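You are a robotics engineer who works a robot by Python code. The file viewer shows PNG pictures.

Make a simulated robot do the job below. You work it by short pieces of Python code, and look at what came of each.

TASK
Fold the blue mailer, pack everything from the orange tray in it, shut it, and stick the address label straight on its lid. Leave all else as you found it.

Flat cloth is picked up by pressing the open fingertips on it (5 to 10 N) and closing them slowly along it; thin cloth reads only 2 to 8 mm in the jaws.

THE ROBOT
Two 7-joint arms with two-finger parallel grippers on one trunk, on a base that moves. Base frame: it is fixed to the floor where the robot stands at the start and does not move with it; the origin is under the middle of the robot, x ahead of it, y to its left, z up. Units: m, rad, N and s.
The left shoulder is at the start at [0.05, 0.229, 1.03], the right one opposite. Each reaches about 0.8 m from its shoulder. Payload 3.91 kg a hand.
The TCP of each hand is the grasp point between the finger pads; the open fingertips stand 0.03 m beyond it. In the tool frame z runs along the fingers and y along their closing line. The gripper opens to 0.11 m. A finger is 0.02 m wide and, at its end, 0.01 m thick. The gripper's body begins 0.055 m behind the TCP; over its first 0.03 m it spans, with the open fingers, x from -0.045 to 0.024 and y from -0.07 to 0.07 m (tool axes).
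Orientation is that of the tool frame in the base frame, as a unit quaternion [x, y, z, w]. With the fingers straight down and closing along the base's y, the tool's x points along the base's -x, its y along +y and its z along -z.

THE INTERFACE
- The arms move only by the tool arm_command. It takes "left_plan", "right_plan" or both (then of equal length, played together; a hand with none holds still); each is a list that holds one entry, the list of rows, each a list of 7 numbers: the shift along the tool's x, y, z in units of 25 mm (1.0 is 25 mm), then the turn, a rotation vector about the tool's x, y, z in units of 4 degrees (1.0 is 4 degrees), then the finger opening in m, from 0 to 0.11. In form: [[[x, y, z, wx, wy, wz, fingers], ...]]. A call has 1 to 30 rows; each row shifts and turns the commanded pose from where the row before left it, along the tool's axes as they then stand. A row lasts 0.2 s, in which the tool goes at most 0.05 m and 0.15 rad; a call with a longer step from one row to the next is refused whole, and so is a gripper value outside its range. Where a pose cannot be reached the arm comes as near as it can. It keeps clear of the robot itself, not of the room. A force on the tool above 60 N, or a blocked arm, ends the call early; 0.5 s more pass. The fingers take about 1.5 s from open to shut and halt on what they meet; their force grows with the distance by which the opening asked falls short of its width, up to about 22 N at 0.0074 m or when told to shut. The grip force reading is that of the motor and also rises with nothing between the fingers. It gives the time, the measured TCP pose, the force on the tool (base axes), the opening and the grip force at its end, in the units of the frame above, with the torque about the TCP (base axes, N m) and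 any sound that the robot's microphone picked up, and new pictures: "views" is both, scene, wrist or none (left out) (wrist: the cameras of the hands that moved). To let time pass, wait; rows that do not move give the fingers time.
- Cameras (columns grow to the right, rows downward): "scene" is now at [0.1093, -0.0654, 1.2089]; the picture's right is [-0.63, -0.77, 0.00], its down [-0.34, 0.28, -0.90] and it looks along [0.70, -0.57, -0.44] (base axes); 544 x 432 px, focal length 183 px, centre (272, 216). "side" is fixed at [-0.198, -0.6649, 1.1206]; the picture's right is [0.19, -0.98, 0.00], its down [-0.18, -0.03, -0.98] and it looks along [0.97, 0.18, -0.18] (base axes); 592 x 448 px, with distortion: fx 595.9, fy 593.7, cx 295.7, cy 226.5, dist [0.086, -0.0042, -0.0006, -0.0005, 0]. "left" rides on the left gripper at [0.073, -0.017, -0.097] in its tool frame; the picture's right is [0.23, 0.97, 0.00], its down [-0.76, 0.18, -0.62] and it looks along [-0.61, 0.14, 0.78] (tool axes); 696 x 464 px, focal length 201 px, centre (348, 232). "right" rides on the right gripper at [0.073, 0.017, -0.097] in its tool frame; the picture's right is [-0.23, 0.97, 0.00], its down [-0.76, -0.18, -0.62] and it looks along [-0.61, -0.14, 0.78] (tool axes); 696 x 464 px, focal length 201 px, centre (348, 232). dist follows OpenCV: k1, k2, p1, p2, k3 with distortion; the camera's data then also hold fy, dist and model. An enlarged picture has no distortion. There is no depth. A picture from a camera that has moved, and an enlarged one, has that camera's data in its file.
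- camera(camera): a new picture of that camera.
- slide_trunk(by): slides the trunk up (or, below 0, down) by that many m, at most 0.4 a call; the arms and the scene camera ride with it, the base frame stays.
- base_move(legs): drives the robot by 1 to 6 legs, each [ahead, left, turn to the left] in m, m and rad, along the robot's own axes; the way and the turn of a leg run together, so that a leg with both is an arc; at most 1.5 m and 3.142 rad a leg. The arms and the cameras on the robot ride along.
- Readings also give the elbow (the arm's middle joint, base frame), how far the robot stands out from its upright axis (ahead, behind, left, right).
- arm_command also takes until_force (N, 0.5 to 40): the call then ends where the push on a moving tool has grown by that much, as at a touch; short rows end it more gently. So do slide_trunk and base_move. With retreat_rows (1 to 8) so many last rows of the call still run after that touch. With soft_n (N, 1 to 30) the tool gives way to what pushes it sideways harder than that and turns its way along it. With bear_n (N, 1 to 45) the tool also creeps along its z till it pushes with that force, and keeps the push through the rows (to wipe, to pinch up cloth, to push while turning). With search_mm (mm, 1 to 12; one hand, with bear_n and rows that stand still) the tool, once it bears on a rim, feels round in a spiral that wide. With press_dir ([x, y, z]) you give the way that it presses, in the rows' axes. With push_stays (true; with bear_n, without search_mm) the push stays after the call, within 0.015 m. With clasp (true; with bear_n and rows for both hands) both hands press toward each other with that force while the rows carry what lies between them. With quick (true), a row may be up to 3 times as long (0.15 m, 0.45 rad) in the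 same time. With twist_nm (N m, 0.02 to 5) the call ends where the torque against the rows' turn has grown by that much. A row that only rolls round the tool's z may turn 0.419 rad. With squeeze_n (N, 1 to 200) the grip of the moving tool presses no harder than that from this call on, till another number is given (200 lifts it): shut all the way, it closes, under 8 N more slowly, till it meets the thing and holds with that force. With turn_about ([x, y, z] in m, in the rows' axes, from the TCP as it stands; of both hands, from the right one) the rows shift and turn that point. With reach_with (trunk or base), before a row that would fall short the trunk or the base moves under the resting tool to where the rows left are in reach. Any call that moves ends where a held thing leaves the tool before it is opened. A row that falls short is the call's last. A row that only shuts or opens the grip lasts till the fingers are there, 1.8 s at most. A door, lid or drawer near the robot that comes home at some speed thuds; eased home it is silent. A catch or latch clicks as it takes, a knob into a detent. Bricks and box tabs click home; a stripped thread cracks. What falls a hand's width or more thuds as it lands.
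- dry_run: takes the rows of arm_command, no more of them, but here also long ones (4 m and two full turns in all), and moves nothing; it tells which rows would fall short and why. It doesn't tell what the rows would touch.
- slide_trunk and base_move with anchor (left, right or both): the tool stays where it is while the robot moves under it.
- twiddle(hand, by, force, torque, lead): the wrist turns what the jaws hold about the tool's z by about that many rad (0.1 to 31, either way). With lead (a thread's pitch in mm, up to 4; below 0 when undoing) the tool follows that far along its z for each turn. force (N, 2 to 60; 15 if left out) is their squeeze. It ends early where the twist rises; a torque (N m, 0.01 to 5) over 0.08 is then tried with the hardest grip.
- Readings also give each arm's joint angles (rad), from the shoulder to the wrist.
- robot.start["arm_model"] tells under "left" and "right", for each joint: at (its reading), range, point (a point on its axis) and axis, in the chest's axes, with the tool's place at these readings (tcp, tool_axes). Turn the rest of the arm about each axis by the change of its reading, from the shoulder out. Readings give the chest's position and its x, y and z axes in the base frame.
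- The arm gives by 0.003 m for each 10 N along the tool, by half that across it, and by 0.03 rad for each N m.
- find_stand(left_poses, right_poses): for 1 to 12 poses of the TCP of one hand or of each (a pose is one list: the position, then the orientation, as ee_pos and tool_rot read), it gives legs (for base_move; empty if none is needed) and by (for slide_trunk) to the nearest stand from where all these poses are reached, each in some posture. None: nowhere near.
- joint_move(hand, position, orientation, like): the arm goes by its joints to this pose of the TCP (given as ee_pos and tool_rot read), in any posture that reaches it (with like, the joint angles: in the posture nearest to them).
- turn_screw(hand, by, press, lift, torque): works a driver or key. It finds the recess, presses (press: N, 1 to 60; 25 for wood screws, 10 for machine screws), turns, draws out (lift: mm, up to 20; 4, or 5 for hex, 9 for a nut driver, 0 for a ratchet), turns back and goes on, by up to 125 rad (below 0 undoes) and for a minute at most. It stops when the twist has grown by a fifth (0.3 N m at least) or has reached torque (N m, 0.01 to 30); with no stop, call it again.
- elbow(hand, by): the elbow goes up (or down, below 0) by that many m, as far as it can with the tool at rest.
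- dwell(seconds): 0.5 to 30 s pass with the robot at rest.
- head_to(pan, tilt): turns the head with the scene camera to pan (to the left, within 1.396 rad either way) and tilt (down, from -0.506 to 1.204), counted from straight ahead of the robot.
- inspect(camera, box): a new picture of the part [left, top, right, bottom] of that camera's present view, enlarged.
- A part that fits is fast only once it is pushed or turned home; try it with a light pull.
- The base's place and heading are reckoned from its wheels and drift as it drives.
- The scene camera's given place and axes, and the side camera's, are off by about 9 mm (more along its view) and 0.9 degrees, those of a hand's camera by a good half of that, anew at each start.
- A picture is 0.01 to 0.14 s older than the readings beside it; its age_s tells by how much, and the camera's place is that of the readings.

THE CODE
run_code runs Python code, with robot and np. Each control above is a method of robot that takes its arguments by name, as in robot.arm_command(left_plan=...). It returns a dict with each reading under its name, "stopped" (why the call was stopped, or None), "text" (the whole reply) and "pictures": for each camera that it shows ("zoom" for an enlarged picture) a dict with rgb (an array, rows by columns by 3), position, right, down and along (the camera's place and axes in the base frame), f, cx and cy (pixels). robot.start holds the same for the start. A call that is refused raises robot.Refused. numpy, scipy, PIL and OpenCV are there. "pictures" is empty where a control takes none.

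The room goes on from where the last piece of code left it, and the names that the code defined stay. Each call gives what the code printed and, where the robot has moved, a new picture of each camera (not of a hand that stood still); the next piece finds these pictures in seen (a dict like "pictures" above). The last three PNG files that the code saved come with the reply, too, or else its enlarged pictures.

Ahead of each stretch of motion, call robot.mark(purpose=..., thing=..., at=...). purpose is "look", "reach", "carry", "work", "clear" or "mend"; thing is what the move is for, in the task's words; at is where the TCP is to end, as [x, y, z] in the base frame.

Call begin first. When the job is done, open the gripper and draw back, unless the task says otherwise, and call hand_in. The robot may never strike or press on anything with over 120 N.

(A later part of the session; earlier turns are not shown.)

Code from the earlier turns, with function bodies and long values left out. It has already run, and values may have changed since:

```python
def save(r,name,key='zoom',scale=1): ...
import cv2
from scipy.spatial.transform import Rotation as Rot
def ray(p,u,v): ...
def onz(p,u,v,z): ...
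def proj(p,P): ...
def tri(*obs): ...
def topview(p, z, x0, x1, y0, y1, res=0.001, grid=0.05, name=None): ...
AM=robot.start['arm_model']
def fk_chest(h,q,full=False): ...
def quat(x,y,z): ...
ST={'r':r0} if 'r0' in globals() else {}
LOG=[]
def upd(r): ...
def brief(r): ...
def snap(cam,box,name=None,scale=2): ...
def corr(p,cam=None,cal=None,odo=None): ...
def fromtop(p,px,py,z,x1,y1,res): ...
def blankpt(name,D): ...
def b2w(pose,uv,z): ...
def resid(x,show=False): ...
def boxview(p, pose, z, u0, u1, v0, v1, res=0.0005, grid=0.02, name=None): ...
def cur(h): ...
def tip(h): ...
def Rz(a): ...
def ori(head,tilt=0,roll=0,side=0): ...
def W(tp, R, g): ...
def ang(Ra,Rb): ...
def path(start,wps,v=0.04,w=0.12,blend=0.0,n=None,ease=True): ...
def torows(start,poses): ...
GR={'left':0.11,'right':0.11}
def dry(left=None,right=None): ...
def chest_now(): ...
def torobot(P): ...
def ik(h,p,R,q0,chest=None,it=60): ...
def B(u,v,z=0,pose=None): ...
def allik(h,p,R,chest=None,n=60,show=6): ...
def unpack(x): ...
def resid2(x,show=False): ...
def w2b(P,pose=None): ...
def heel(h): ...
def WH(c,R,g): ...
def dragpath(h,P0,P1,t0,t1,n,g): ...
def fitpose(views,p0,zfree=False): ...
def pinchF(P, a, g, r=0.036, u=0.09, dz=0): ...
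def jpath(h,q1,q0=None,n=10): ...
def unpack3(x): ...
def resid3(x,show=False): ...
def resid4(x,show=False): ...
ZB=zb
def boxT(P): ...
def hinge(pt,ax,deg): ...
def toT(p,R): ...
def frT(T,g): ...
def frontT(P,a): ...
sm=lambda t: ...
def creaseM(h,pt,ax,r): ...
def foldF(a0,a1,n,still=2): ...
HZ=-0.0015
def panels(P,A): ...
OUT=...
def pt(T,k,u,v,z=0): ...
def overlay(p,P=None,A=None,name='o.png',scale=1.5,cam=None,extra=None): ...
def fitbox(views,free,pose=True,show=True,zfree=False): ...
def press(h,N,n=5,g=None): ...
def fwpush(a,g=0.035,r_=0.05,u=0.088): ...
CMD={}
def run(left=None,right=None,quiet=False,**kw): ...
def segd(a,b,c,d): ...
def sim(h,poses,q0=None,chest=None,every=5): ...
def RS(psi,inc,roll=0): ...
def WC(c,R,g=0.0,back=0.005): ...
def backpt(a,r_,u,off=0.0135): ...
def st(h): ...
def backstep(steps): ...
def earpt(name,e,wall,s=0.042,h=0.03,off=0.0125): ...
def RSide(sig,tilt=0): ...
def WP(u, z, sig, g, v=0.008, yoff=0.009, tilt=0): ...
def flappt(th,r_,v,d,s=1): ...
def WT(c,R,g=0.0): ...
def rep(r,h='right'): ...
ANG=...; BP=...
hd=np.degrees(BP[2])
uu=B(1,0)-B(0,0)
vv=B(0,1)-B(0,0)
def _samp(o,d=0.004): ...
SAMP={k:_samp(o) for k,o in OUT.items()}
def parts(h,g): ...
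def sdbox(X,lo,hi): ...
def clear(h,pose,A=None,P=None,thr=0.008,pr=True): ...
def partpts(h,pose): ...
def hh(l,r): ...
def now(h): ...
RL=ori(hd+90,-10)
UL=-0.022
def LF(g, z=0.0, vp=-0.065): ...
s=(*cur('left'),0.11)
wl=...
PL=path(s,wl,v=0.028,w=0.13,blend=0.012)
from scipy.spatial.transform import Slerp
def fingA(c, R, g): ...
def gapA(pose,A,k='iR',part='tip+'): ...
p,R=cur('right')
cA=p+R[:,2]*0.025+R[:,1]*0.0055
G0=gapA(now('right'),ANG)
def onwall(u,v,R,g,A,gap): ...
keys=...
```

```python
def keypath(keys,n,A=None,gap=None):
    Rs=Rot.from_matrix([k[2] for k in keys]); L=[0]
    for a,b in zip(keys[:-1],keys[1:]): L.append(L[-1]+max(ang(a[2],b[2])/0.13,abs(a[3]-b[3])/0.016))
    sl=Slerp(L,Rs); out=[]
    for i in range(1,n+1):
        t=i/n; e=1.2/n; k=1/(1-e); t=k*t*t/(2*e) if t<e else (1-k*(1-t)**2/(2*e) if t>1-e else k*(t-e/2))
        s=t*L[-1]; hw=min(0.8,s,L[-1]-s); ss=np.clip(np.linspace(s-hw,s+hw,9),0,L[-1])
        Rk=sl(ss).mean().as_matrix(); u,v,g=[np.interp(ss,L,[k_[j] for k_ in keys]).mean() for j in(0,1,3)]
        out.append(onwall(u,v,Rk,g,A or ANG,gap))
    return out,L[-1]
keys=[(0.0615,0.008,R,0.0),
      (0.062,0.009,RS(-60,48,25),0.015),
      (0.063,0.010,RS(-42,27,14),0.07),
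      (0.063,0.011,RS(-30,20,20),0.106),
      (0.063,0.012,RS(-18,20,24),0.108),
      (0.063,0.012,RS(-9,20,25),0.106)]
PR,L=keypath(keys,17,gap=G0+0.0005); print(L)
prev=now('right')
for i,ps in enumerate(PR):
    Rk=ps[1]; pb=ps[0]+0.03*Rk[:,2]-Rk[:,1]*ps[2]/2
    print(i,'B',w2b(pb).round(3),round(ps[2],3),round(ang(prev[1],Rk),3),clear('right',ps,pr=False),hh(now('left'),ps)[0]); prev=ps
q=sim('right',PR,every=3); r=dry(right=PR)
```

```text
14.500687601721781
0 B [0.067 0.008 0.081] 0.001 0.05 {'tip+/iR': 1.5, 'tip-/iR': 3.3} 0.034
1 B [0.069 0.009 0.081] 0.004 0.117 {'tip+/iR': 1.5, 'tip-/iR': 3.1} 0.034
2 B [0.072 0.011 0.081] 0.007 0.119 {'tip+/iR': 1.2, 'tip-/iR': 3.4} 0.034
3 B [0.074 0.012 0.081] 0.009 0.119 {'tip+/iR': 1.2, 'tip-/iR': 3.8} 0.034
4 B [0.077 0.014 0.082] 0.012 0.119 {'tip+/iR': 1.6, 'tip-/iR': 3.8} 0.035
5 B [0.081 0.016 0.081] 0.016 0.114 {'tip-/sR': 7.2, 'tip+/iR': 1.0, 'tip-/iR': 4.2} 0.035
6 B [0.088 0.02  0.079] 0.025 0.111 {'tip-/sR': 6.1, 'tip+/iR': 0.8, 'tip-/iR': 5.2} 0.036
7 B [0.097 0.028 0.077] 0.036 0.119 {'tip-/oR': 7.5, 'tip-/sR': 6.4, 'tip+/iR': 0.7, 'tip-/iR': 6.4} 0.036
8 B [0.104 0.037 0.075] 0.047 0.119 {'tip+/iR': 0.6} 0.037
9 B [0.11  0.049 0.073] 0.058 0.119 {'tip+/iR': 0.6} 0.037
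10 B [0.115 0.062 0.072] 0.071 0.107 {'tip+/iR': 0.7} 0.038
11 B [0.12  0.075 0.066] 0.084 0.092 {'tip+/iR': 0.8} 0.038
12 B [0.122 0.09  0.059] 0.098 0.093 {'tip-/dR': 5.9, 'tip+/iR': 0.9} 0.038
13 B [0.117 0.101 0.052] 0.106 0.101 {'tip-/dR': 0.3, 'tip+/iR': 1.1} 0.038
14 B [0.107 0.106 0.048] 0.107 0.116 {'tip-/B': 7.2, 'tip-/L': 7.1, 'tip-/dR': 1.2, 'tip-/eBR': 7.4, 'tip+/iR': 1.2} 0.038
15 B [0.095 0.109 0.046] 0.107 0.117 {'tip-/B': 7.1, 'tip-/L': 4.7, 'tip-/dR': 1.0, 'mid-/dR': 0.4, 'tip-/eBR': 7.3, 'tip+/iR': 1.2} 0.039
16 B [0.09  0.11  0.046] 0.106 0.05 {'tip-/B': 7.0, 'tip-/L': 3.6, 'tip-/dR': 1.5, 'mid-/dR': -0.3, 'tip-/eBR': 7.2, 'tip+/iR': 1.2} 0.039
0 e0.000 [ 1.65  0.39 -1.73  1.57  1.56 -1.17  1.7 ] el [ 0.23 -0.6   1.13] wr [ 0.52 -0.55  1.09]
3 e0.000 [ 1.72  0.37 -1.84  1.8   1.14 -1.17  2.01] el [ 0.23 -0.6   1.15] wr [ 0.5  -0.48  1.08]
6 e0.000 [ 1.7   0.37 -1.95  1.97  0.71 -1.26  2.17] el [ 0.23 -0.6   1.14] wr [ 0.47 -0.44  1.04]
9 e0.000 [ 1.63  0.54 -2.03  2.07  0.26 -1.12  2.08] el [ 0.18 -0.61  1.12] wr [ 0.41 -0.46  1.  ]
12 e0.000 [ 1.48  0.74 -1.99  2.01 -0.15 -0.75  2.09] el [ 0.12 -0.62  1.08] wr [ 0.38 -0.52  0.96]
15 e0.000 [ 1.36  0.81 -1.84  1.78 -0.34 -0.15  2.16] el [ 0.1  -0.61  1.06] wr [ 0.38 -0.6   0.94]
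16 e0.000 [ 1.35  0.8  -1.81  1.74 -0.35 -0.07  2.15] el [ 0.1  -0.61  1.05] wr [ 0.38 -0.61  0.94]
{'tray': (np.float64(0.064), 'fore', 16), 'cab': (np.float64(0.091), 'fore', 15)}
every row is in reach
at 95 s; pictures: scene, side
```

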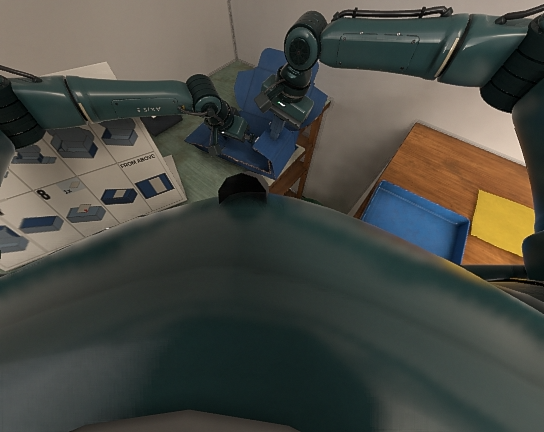

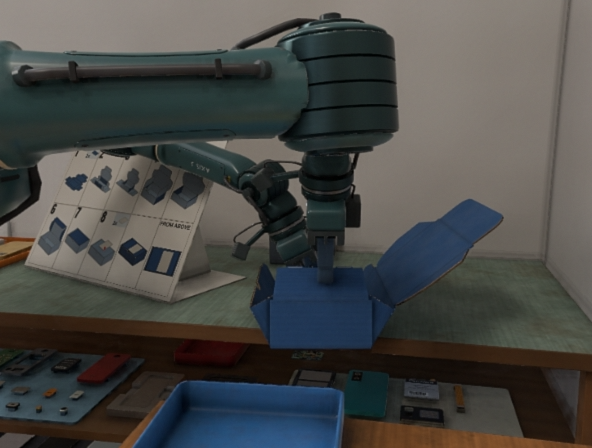

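```python
keys=[(0.0615,0.008,R,0.0),
      (0.062,0.010,RS(-58,48,27),0.012),
      (0.063,0.013,RS(-42,27,22),0.068),
      (0.063,0.016,RS(-31,17,30),0.108),
      (0.063,0.018,RS(-19,17,31),0.108),
      (0.063,0.018,RS(-9,17,31),0.108)]
PR,L=keypath(keys,16,gap=G0+0.0005); print(L)
gs=[0,0,0,0.006,0.014,0.024,0.036,0.049,0.062,0.075,0.088,0.100,0.108,0.108,0.108,0.108]
PR=[(p+Rk[:,1]*(g-g2)/2,Rk,g2) for (p,Rk,g),g2 in zip(PR,gs)]
prev=now('right')
for i,ps in enumerate(PR):
    Rk=ps[1]; pb=ps[0]+0.03*Rk[:,2]-Rk[:,1]*ps[2]/2
    print(i,'B',w2b(pb).round(3),round(ps[2],3),round(ang(prev[1],Rk),3),clear('right',ps,pr=False),hh(now('left'),ps)[0]); prev=ps
q=sim('right',PR,every=5)
for i,p in enumerate(PL[::2]): print(hh(p,PR[-1]),end=' ')
```

```text
14.253095881045928
0 B [0.065 0.008 0.082] 0 0.052 {'tip+/iR': 1.5, 'tip-/iR': 2.9} 0.034
1 B [0.065 0.01  0.082] 0 0.123 {'tip+/iR': 1.4, 'tip-/iR': 2.5} 0.034
2 B [0.065 0.011 0.083] 0 0.125 {'tip+/iR': 1.2, 'tip-/iR': 2.4} 0.034
3 B [0.071 0.013 0.082] 0.006 0.125 {'tip+/iR': 1.6, 'tip-/iR': 2.9} 0.035
4 B [0.079 0.015 0.081] 0.014 0.125 {'tip-/sR': 7.9, 'tip+/iR': 1.1, 'tip-/iR': 3.8} 0.035
5 B [0.087 0.019 0.078] 0.024 0.117 {'tip-/oR': 7.4, 'tip-/sR': 5.1, 'tip+/iR': 0.8, 'tip-/iR': 4.3} 0.035
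6 B [0.097 0.027 0.074] 0.036 0.121 {'tip-/oR': 5.4, 'tip-/sR': 4.6, 'tip+/iR': 1.1, 'tip-/iR': 4.9} 0.036
7 B [0.106 0.037 0.07 ] 0.049 0.125 {'tip-/oR': 7.2, 'tip-/sR': 7.2, 'tip+/iR': 0.9} 0.037
8 B [0.113 0.049 0.066] 0.062 0.125 {'tip+/iR': 0.9} 0.037
9 B [0.119 0.063 0.061] 0.075 0.108 {'tip+/iR': 0.9} 0.038
10 B [0.122 0.075 0.052] 0.088 0.098 {'tip+/iR': 1.0} 0.038
11 B [0.122 0.088 0.043] 0.1 0.097 {'tip+/iR': 1.0} 0.038
12 B [0.117 0.099 0.036] 0.108 0.102 {'tip+/iR': 0.7} 0.039
13 B [0.106 0.106 0.035] 0.108 0.124 {'tip+/iR': 0.8} 0.039
14 B [0.095 0.111 0.035] 0.108 0.123 {'tip+/iR': 0.9} 0.04
15 B [0.09  0.112 0.035] 0.108 0.052 {'tip+/iR': 0.9} 0.041
0 e0.000 [ 1.65  0.39 -1.73  1.57  1.56 -1.17  1.7 ] el [ 0.23 -0.6   1.13] wr [ 0.52 -0.54  1.09]
5 e0.000 [ 1.7   0.38 -1.92  1.95  0.78 -1.24  2.18] el [ 0.23 -0.6   1.14] wr [ 0.47 -0.45  1.05]
10 e0.000 [ 1.46  0.7  -1.98  2.04 -0.11 -0.89  2.21] el [ 0.13 -0.62  1.07] wr [ 0.38 -0.5   0.96]
15 e0.000 [ 1.19  0.81 -1.64  1.71 -0.54 -0.02  2.34] el [ 0.09 -0.6   1.02] wr [ 0.38 -0.61  0.93]
{'tray': (np.float64(0.044), 'fore', 14), 'cab': (np.float64(0.073), 'fore', 15)}
(0.046, 'blk-', 'tip+') (0.057, 'blk-', 'tip+') (0.064, 'blk-', 'tip+') (0.071, 'mid-', 'tip+') (0.076, 'mid-', 'tip+') (0.083, 'mid-', 'tip+') (0.092, 'tip-', 'tip+') (0.098, 'mid-', 'tip+') (0.081, 'cam', 'mid+')
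at 95 s; pictures: none, as the robot has not moved
```

```python
robot.mark(purpose='work',thing='blue mailer: keep the inner wall down and reach behind the back wall',at=list(map(float,PR[-1][0])))
r=run(right=PR+[PR[-1]]*2,quiet=True); rep(r); 
ps=now('right'); print(w2b(ps[0]+0.03*ps[1][:,2]-ps[1][:,1]*ps[2]/2))
c=snap('side',[int(189),int(200),int(449),int(397)],'c.png',2); a=snap('scene',[170,40,350,185],'a.png',2)
overlay(c,name='o.png',scale=2)
```

```text
None F uvz [ 0.7 -0.   2.2] tip [0.0754 0.0681 0.062 ] w 0.1079 0.4 el [0.0913, -0.6068, 1.0268] q [1.203, 0.806, -1.665, 1.709, -0.78, -0.035, 2.588] {}
[0.0908 0.1126 0.0355]
at 99 s; pictures: scene, right, side, c.png, a.png, o.png
```

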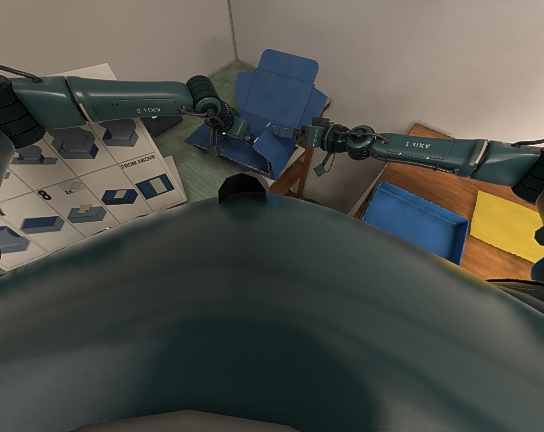

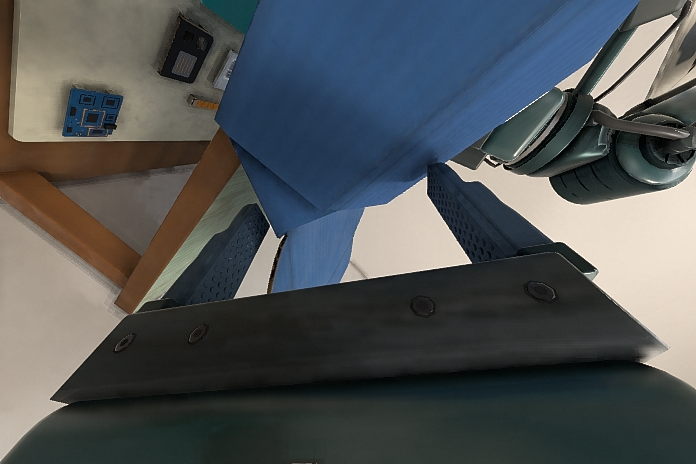

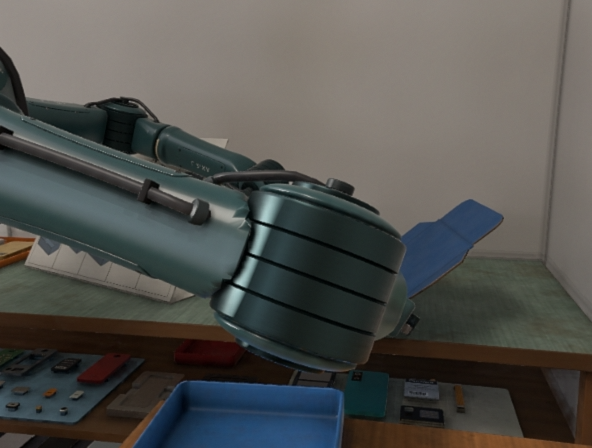

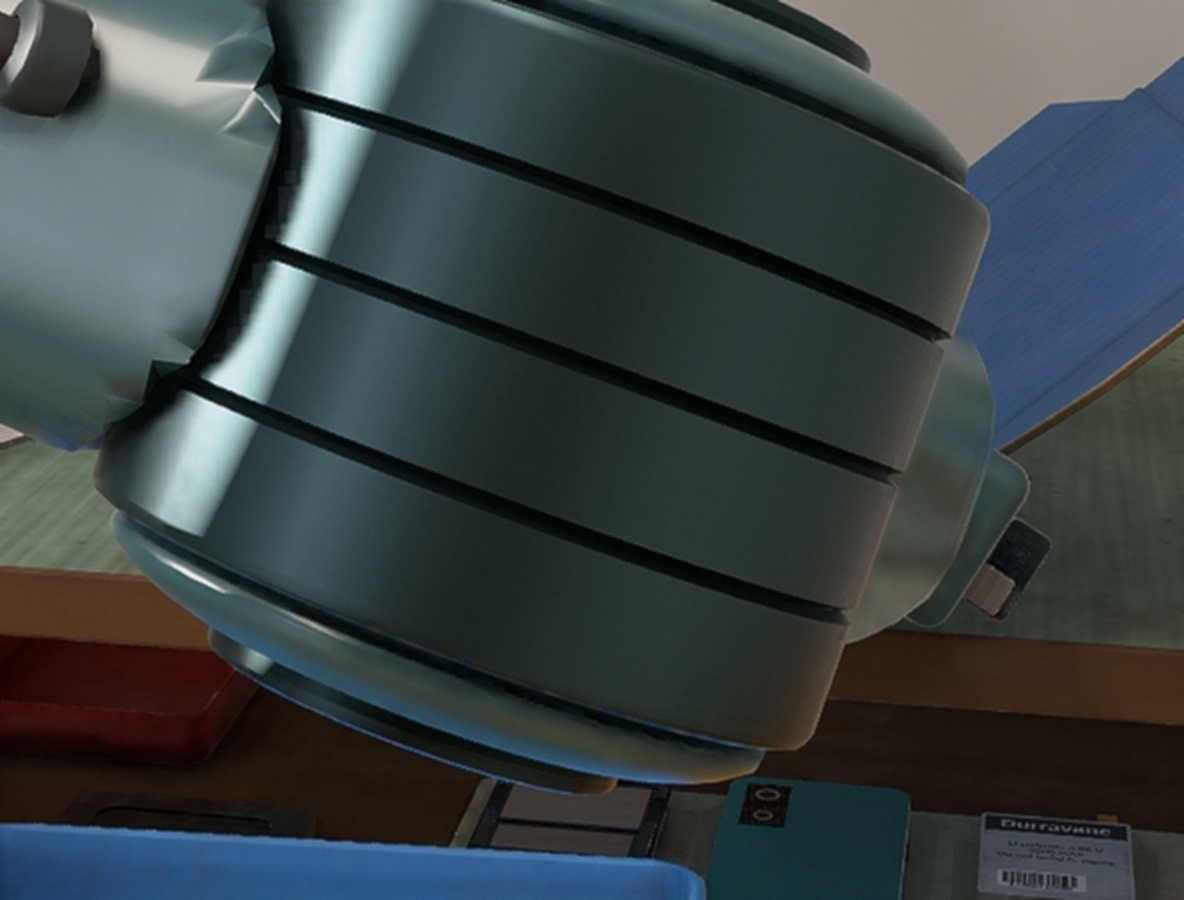

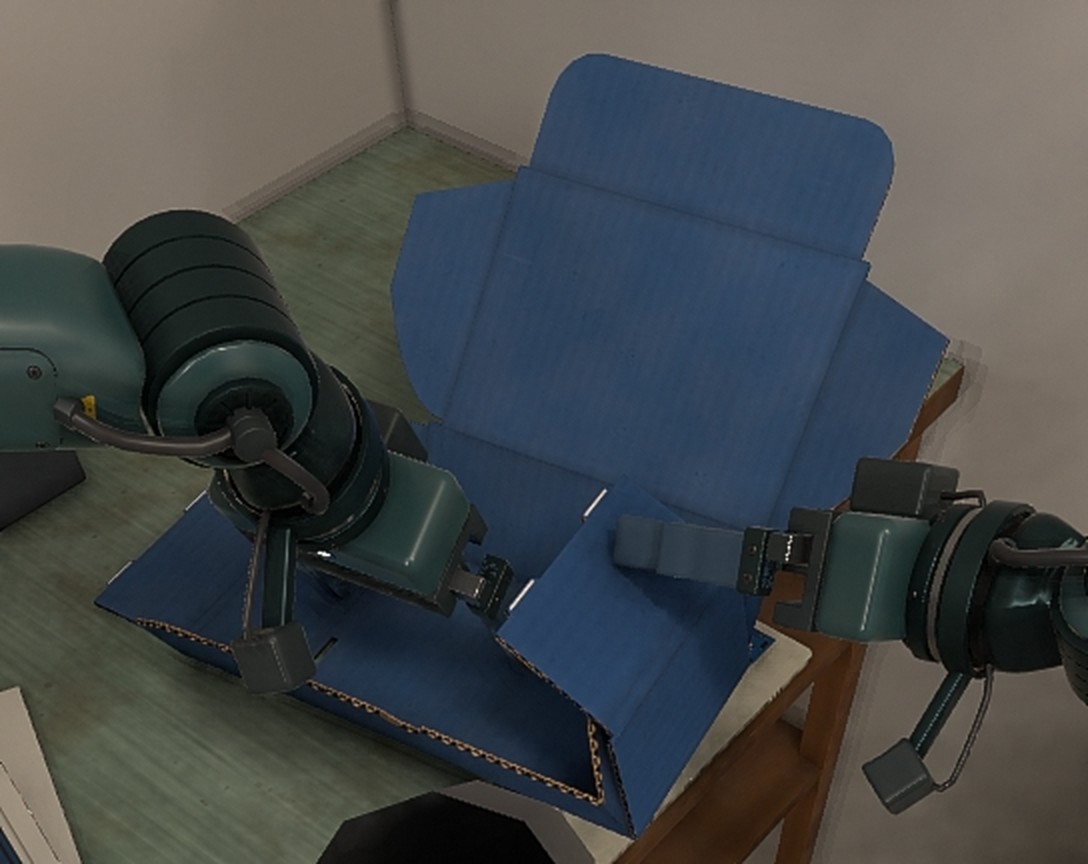

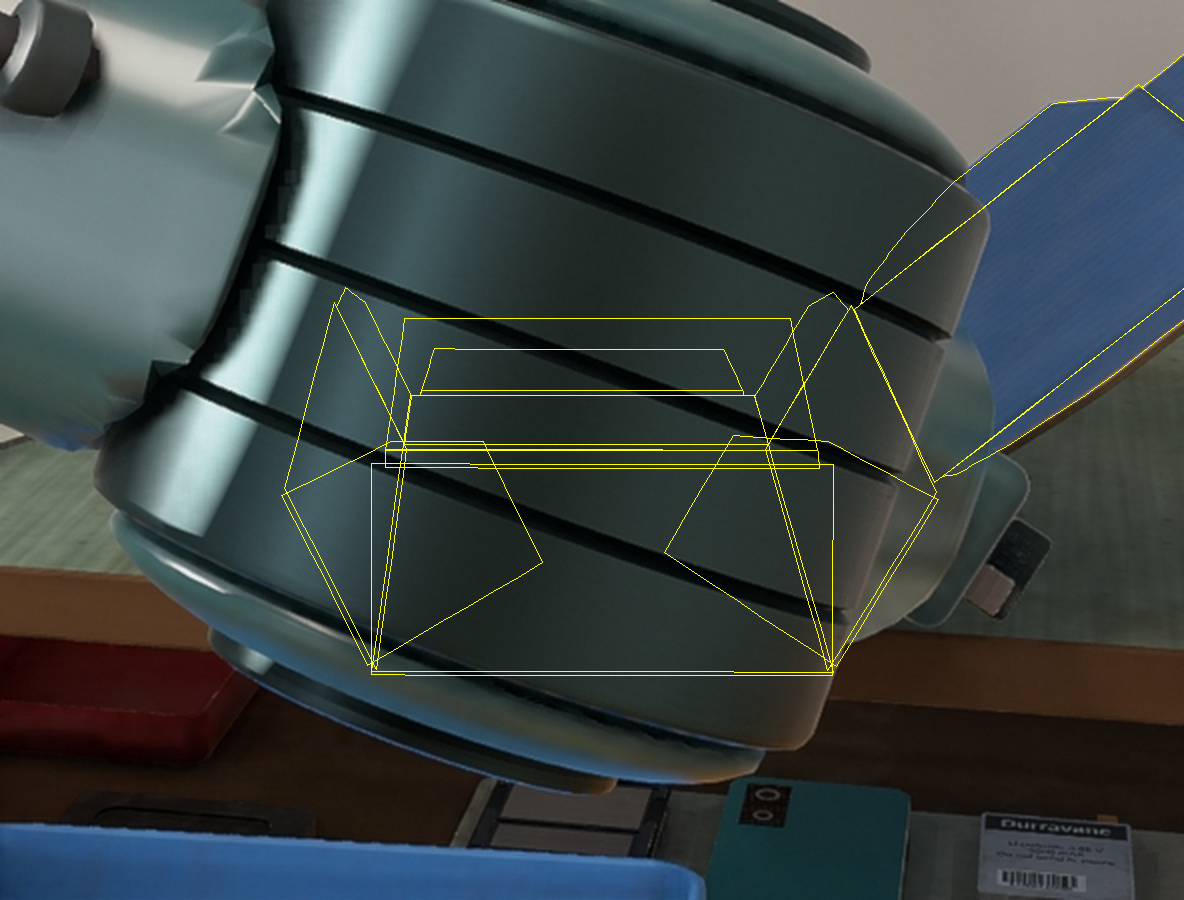

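```python
CMD.pop('left',None)
s=(*cur('left'),0.11)
wl=[W(B(-0.058,0.004,0.022),ori(hd+8,22),0.088),W(B(-0.052,-0.018,0.072),ori(hd+45,8),0.05),W(B(-0.030,-0.083,0.080),ori(hd+85,-8),0.046),LF(0.046,0.04,-0.062),LF(0.046,0.003)]
PL=path(s,wl,v=0.03,w=0.135,blend=0.012)
for i,p in enumerate(PL):
    c_=clear('left',p,pr=False)
    if c_: print(i,c_)
print(len(PL),max(ang(a[1],b[1]) for a,b in zip(PL,PL[1:])))
q=sim('left',PL,every=30)
robot.mark(purpose='reach',thing='blue mailer: front wall',at=list(map(float,PL[-1][0])))
r=run(left=PL,quiet=True); rep(r,'left'); rep(r,'right')
a=snap('scene',[170,40,350,185],'a.png',2); overlay(a,name='a.png',scale=2)
l=snap('left',[0,0,696,464]); overlay(l,name='l.png',scale=1.7)
```

```text
0 {'tip+/base': 6.6, 'tip-/base': 6.8, 'tip+/oL': 6.6}
15 {'tip-/base': 3.1, 'tip-/F': 3.3}
16 0.1311734537000326
0 e0.000 [ 1.5   0.54 -1.79  1.56 -1.92  0.97 -2.4 ] el [ 0.77 -0.16  1.09] wr [ 0.68 -0.44  1.01]
15 e0.000 [ 1.46  0.59 -1.7   1.59 -1.51  1.3  -1.07] el [ 0.78 -0.15  1.08] wr [ 0.69 -0.43  1.02]
{'card': (np.float64(0.025), 'fore', 15), 'cardtop': (np.float64(0.045), 'fore', 13)}
None F uvz [ 0.2  0.4 13.2] tip [-0.0256 -0.0923  0.002 ] w 0.0465 0.1 el [0.7807, -0.1469, 1.0761] q [1.443, 0.593, -1.676, 1.595, -1.525, 1.33, -1.08] {}
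None F uvz [0.9 0.  2.1] tip [0.0745 0.0685 0.063 ] w 0.108 0.9 el [0.0914, -0.6073, 1.0232] q [1.189, 0.806, -1.646, 1.703, -0.78, -0.021, 2.583] {}
at 103 s; pictures: scene, left, side, a.png, l.png
```

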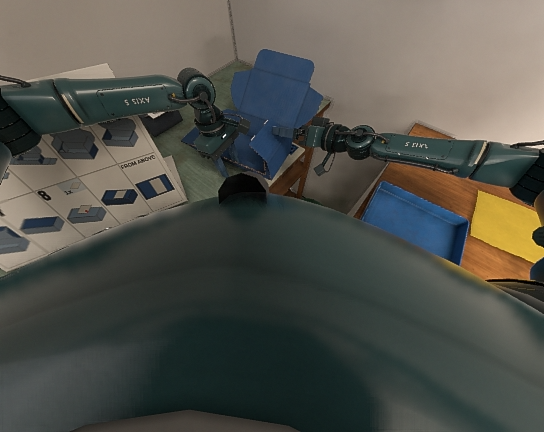

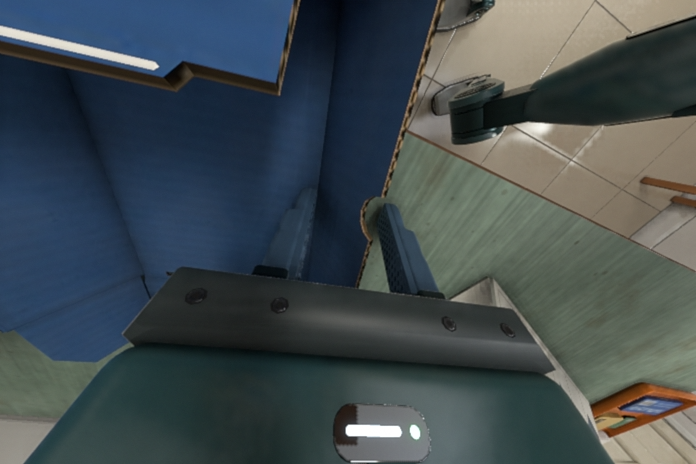

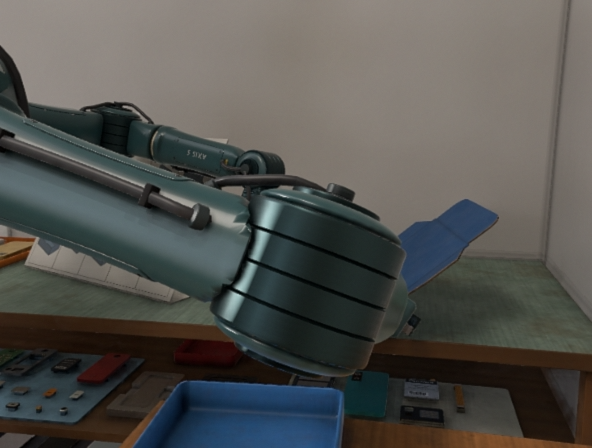

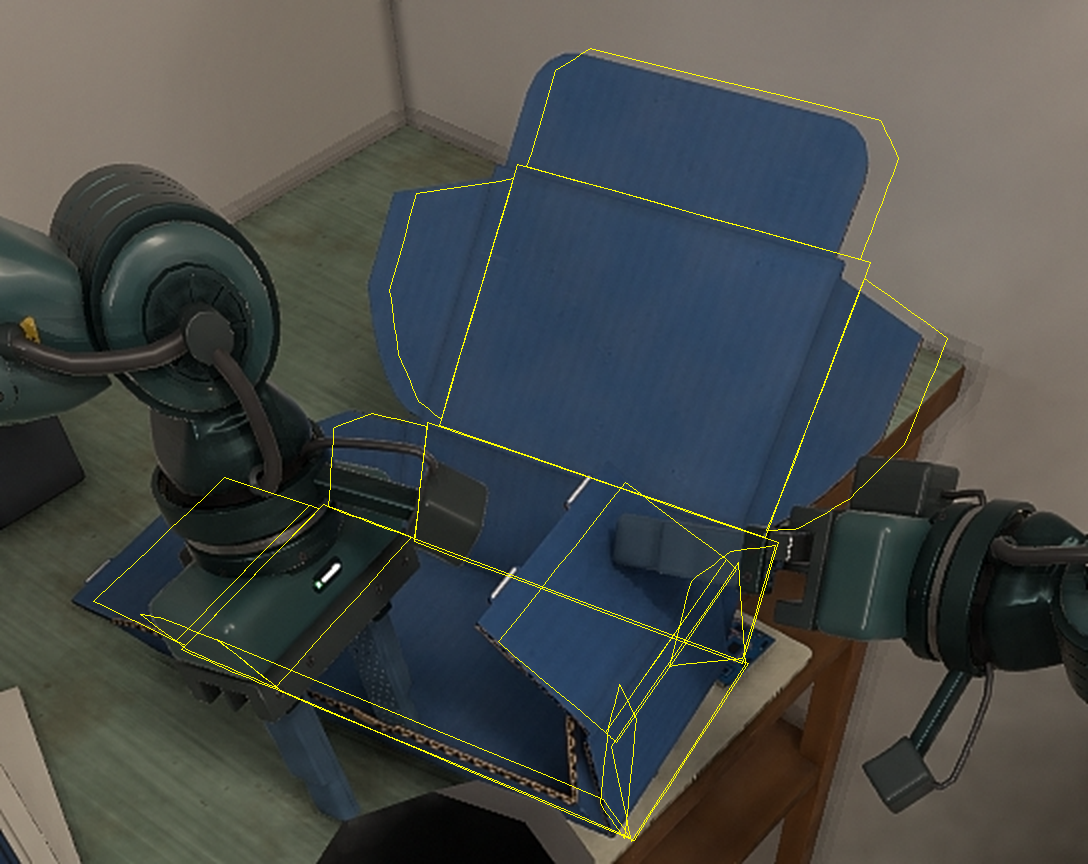

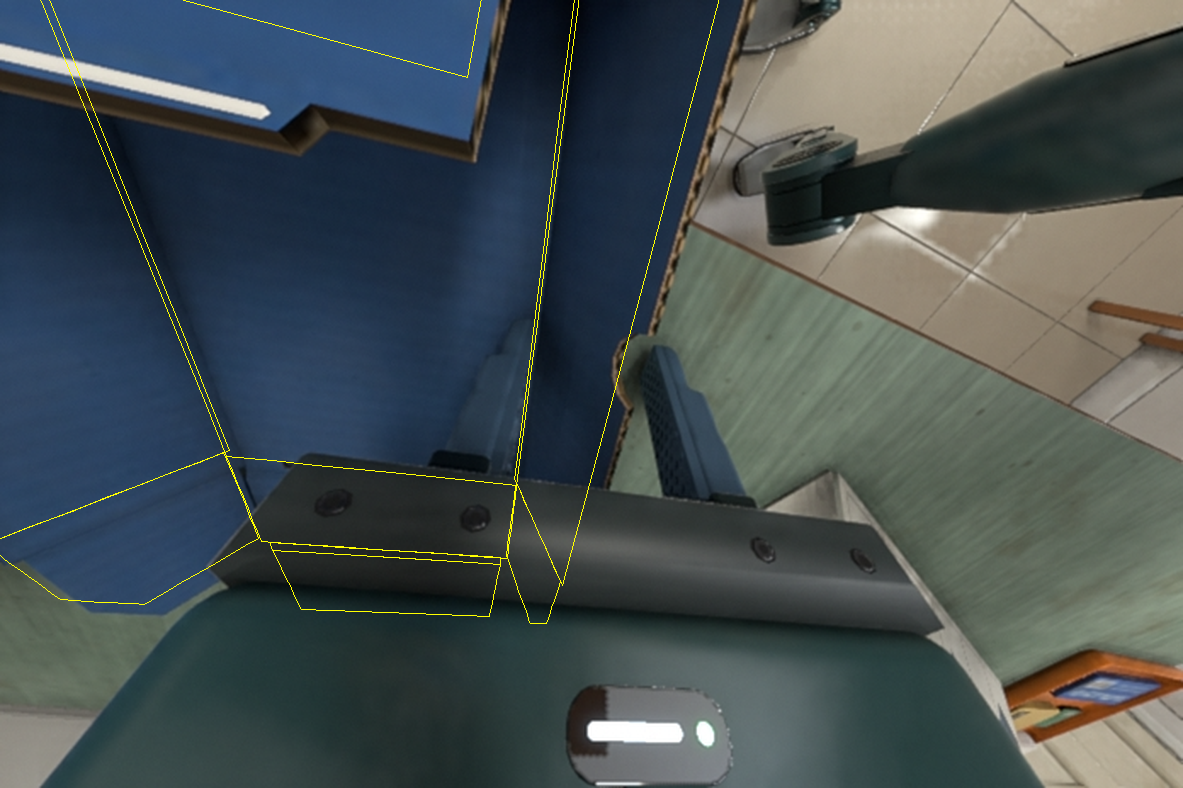

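```python
a=snap('scene',[190,70,330,182],'a.png',2.4)
rr=snap('right',[0,0,696,464],'r.png',1.7)
print(a['rgb'].shape)
```

```text
(432, 544, 3)
at 103 s; pictures: a.png, r.png
```

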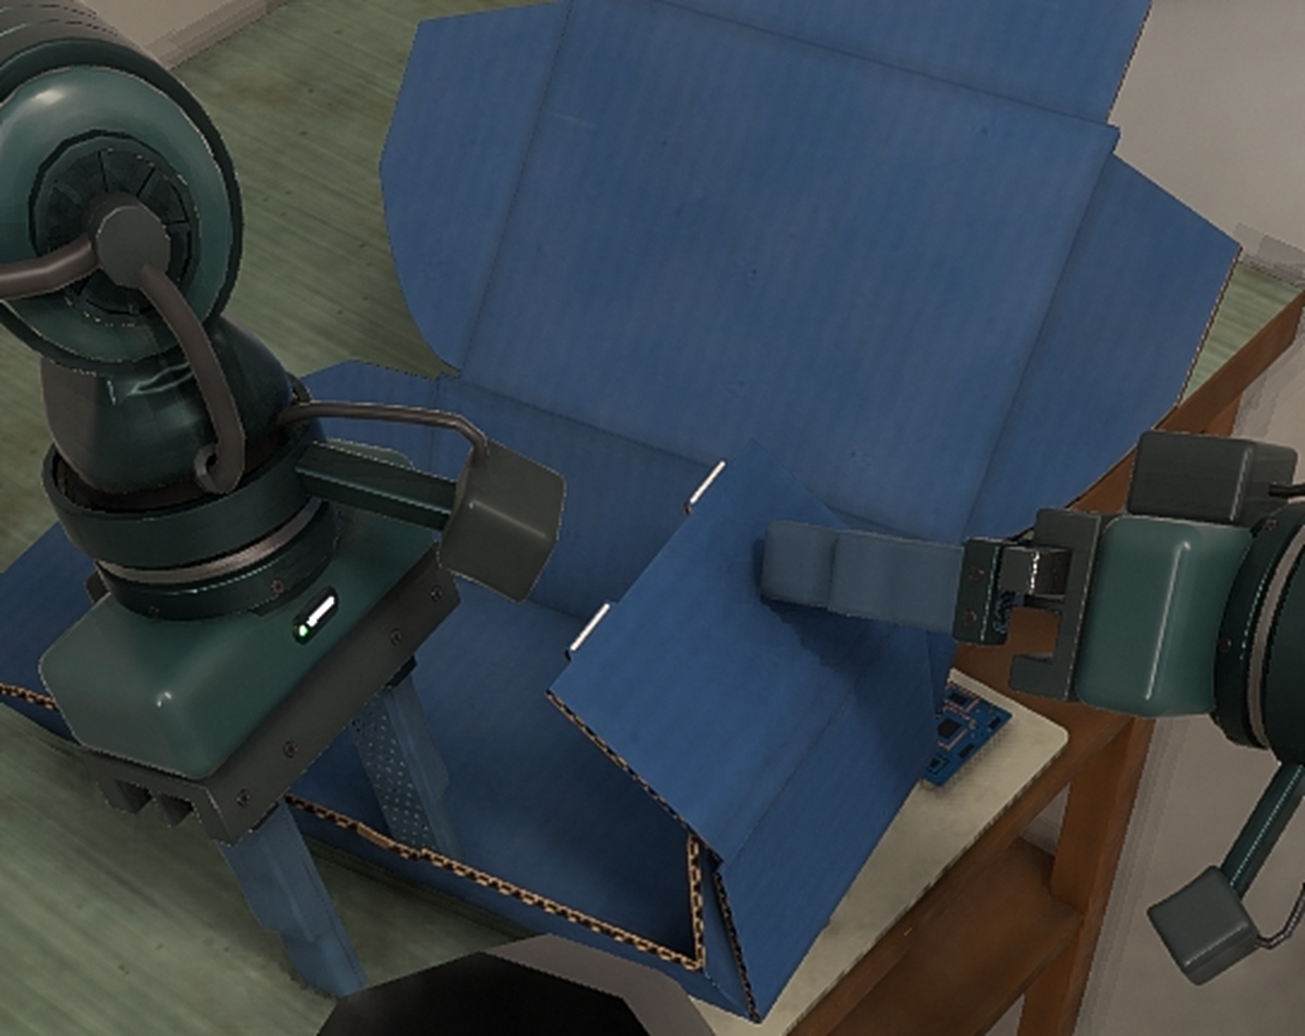

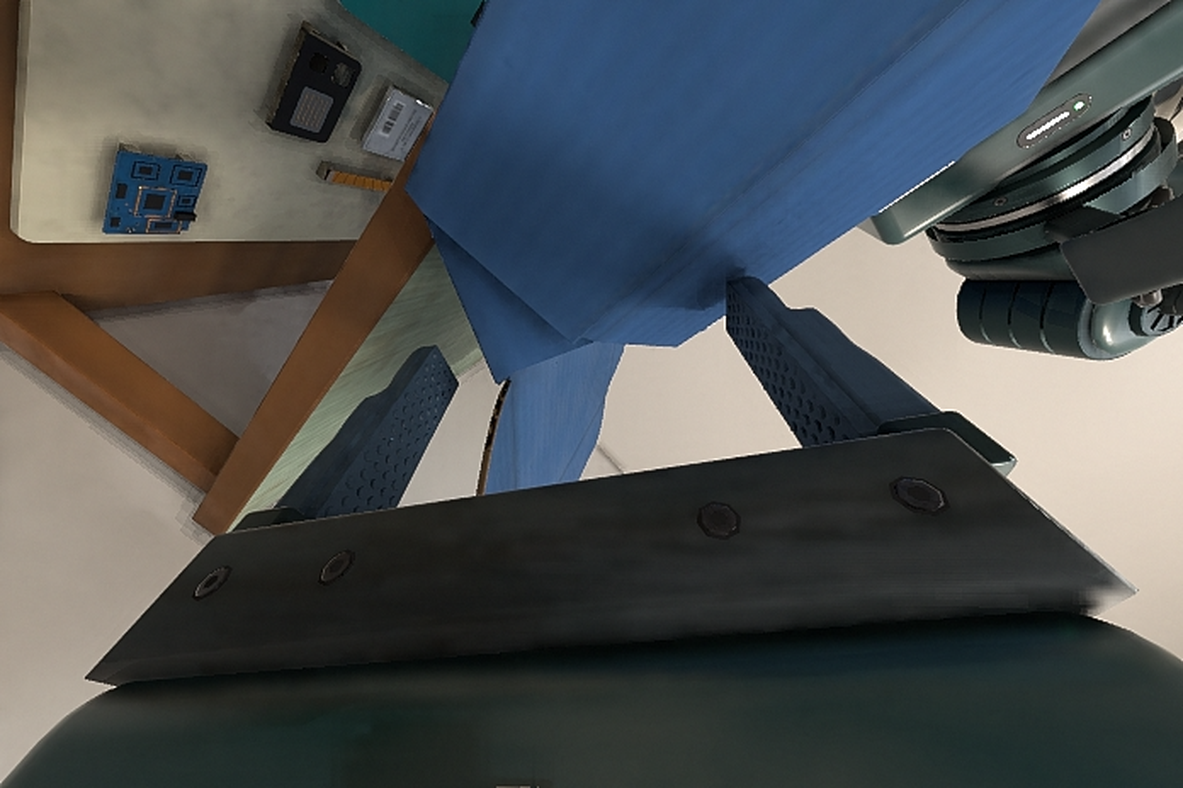

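```python
V=[(a,2.4,[(('L',.0985,.261,0),(1118,127)),(('dL',-.1513,.235,0),(420,22)),(('dR',.1513,.235,0),(1240,246)),(('L',-.0985,.134,0),(459,373)),
   (('oR',.109,-.068,-.003),(759,1021)),(('oR',.1715,-.068,-.003),(722,866)),(('iR',.2392,-.0606,-.003),(551,690)),(('iR',.2392,.0606,-.003),(751,437)),(('F',.106,-.13,-.0015),(700,965)),(('eBL',-.142,.126,0),(352,361))]),
   (rr,1.7,[(('oR',.109,.068,-.003),(405,188)),(('oR',.1715,.068,-.003),(572,343)),(('iR',.2392,.0606,-.003),(677,347)),(('B',.1075,.130,-.003),(497,383))])]
P2,A2=fitbox(V,['F','B','L','oR','sR','iR'])
print(w2b([*P2[:2],ZB]))
```

```text
pose [ 0.6577 -0.5206 -1.3966] -80.0 dz 0.0 {'F': np.float64(64.8), 'B': np.float64(61.8), 'L': np.float64(-22.4), 'oR': np.float64(101.6), 'sR': np.float64(42.4), 'iR': np.float64(1.4)} res mm [ 1.   0.5 -0.3 -0.2 -0.4 -0.3 -0.8 -1.1 -0.2  2.2 -0.9  3.9 -0.3 -0.4  1.2  0.7  0.1  0.1 -0.4  0.2 -0.2  1.4 -1.2 -1.5 -1.1  0.2 -1.9 -1.2]
[-0.0108 -0.0047  0.    ]
at 103 s; pictures: none, as the robot has not moved
```

```python
BP=P2; ANG.update(A2)
def frame():
    global hd,uu,vv
    hd=np.degrees(BP[2]); vv=np.array([np.cos(BP[2]),np.sin(BP[2]),0]); uu=np.array([np.sin(BP[2]),-np.cos(BP[2]),0])
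frame()
CMD.pop('left',None); p0,R0,_=st('left'); t0=w2b(p0+0.03*R0[:,2]); print(t0)
gs=[0.040,0.031,0.022,0.013,0.006,0.0,0.0,0.0]
vc=lambda g:-0.068-(max(g,0.003)-0.003)/0.043*(-0.068-t0[1])
PLc=[(p0+vv*(vc(g)-t0[1]),R0,g) for g in gs]
robot.mark(purpose='work',thing='blue mailer: front wall upright and held',at=list(map(float,PLc[-1][0])))
r=run(left=PLc,quiet=True,bear_n=28,press_dir=list(map(float,R0.T@[0,0,-1])),push_stays=True); rep(r,'left'); rep(r,'right')
ANG['F']=90
a=snap('scene',[190,70,330,182]); overlay(a,name='a.png',scale=2.4)
```

```text
[-0.0145 -0.0878 -0.0019]
None F uvz [ -0.8 -10.5  28.7] tip [-0.0147 -0.0697  0.0017] w 0.0067 13.2 el [0.7747, -0.1565, 1.0704] q [1.436, 0.553, -1.667, 1.529, -1.532, 1.312, -1.096] {}
None F uvz [1.6 0.  3.1] tip [0.085  0.0724 0.064 ] w 0.108 0.5 el [0.0918, -0.6026, 1.0233] q [1.183, 0.808, -1.639, 1.703, -0.784, -0.017, 2.581] {}
at 105 s; pictures: scene, left, side, a.png
```

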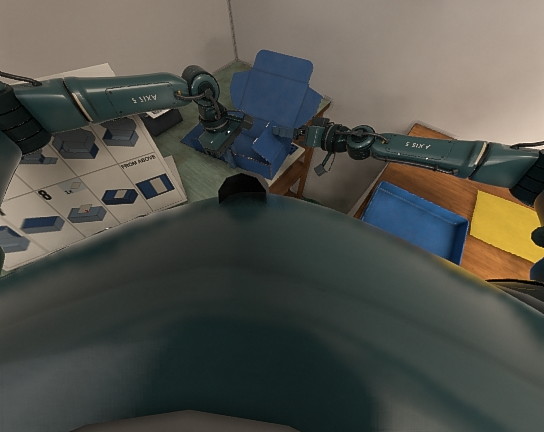

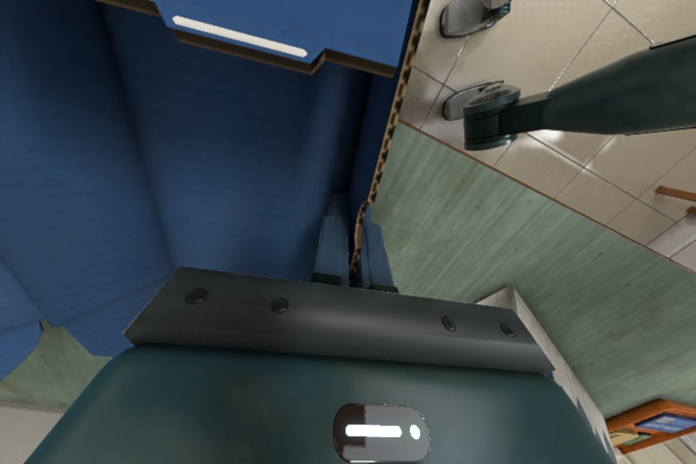

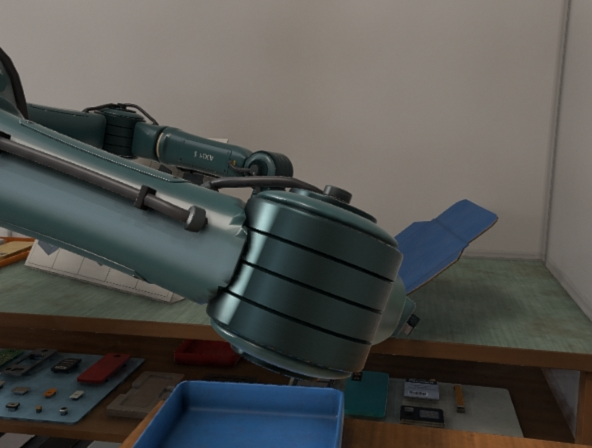

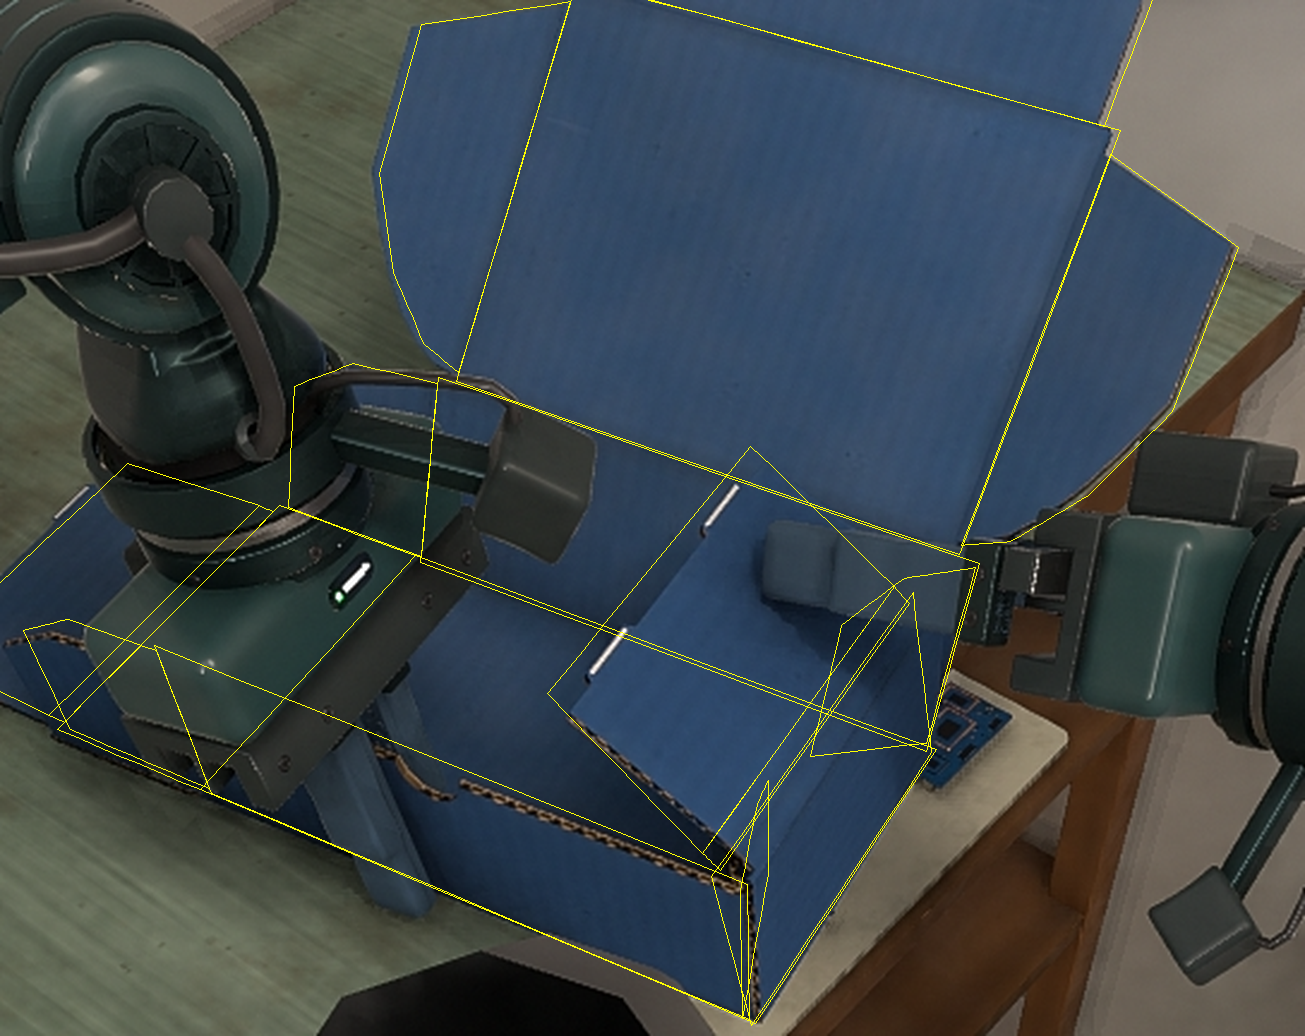

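```python
rr=snap('right',[0,0,696,464]); overlay(rr,name='r.png',scale=1.7)
V=[(a,2.4,[(('L',.0985,.261,0),(1112,128)),(('dL',-.1513,.235,0),(411,25)),(('dR',.1513,.235,0),(1235,246)),
   (('oR',.109,-.068,-.003),(759,1021)),(('iR',.2392,-.0606,-.003),(571,713)),(('iR',.1785,-.064,-.003),(735,862)),(('F',.106,-.13,-.0015),(741,890))])]
P2,A2=fitbox(V,['F','oR','sR'])
print(w2b([*P2[:2],ZB])); print(clear('right',now('right'),A2,P2),gapA(now('right'),A2))
```

```text
pose [ 0.6581 -0.5194 -1.3885] -79.6 dz 0.1432 {'F': np.float64(88.7), 'oR': np.float64(91.8), 'sR': np.float64(59.2)} res mm [ 0.3  0.1  0.4  0.2 -1.2 -0.7 -0.3  2.1 -0.2 -0.   0.4 -0.7  0.1  0.1]
[-0.0005 -0.0011  0.    ]
{'tip+/iR': 2.0}
{'tip+/iR': 2.0} 0.0022454456129455975
at 105 s; pictures: r.png
```

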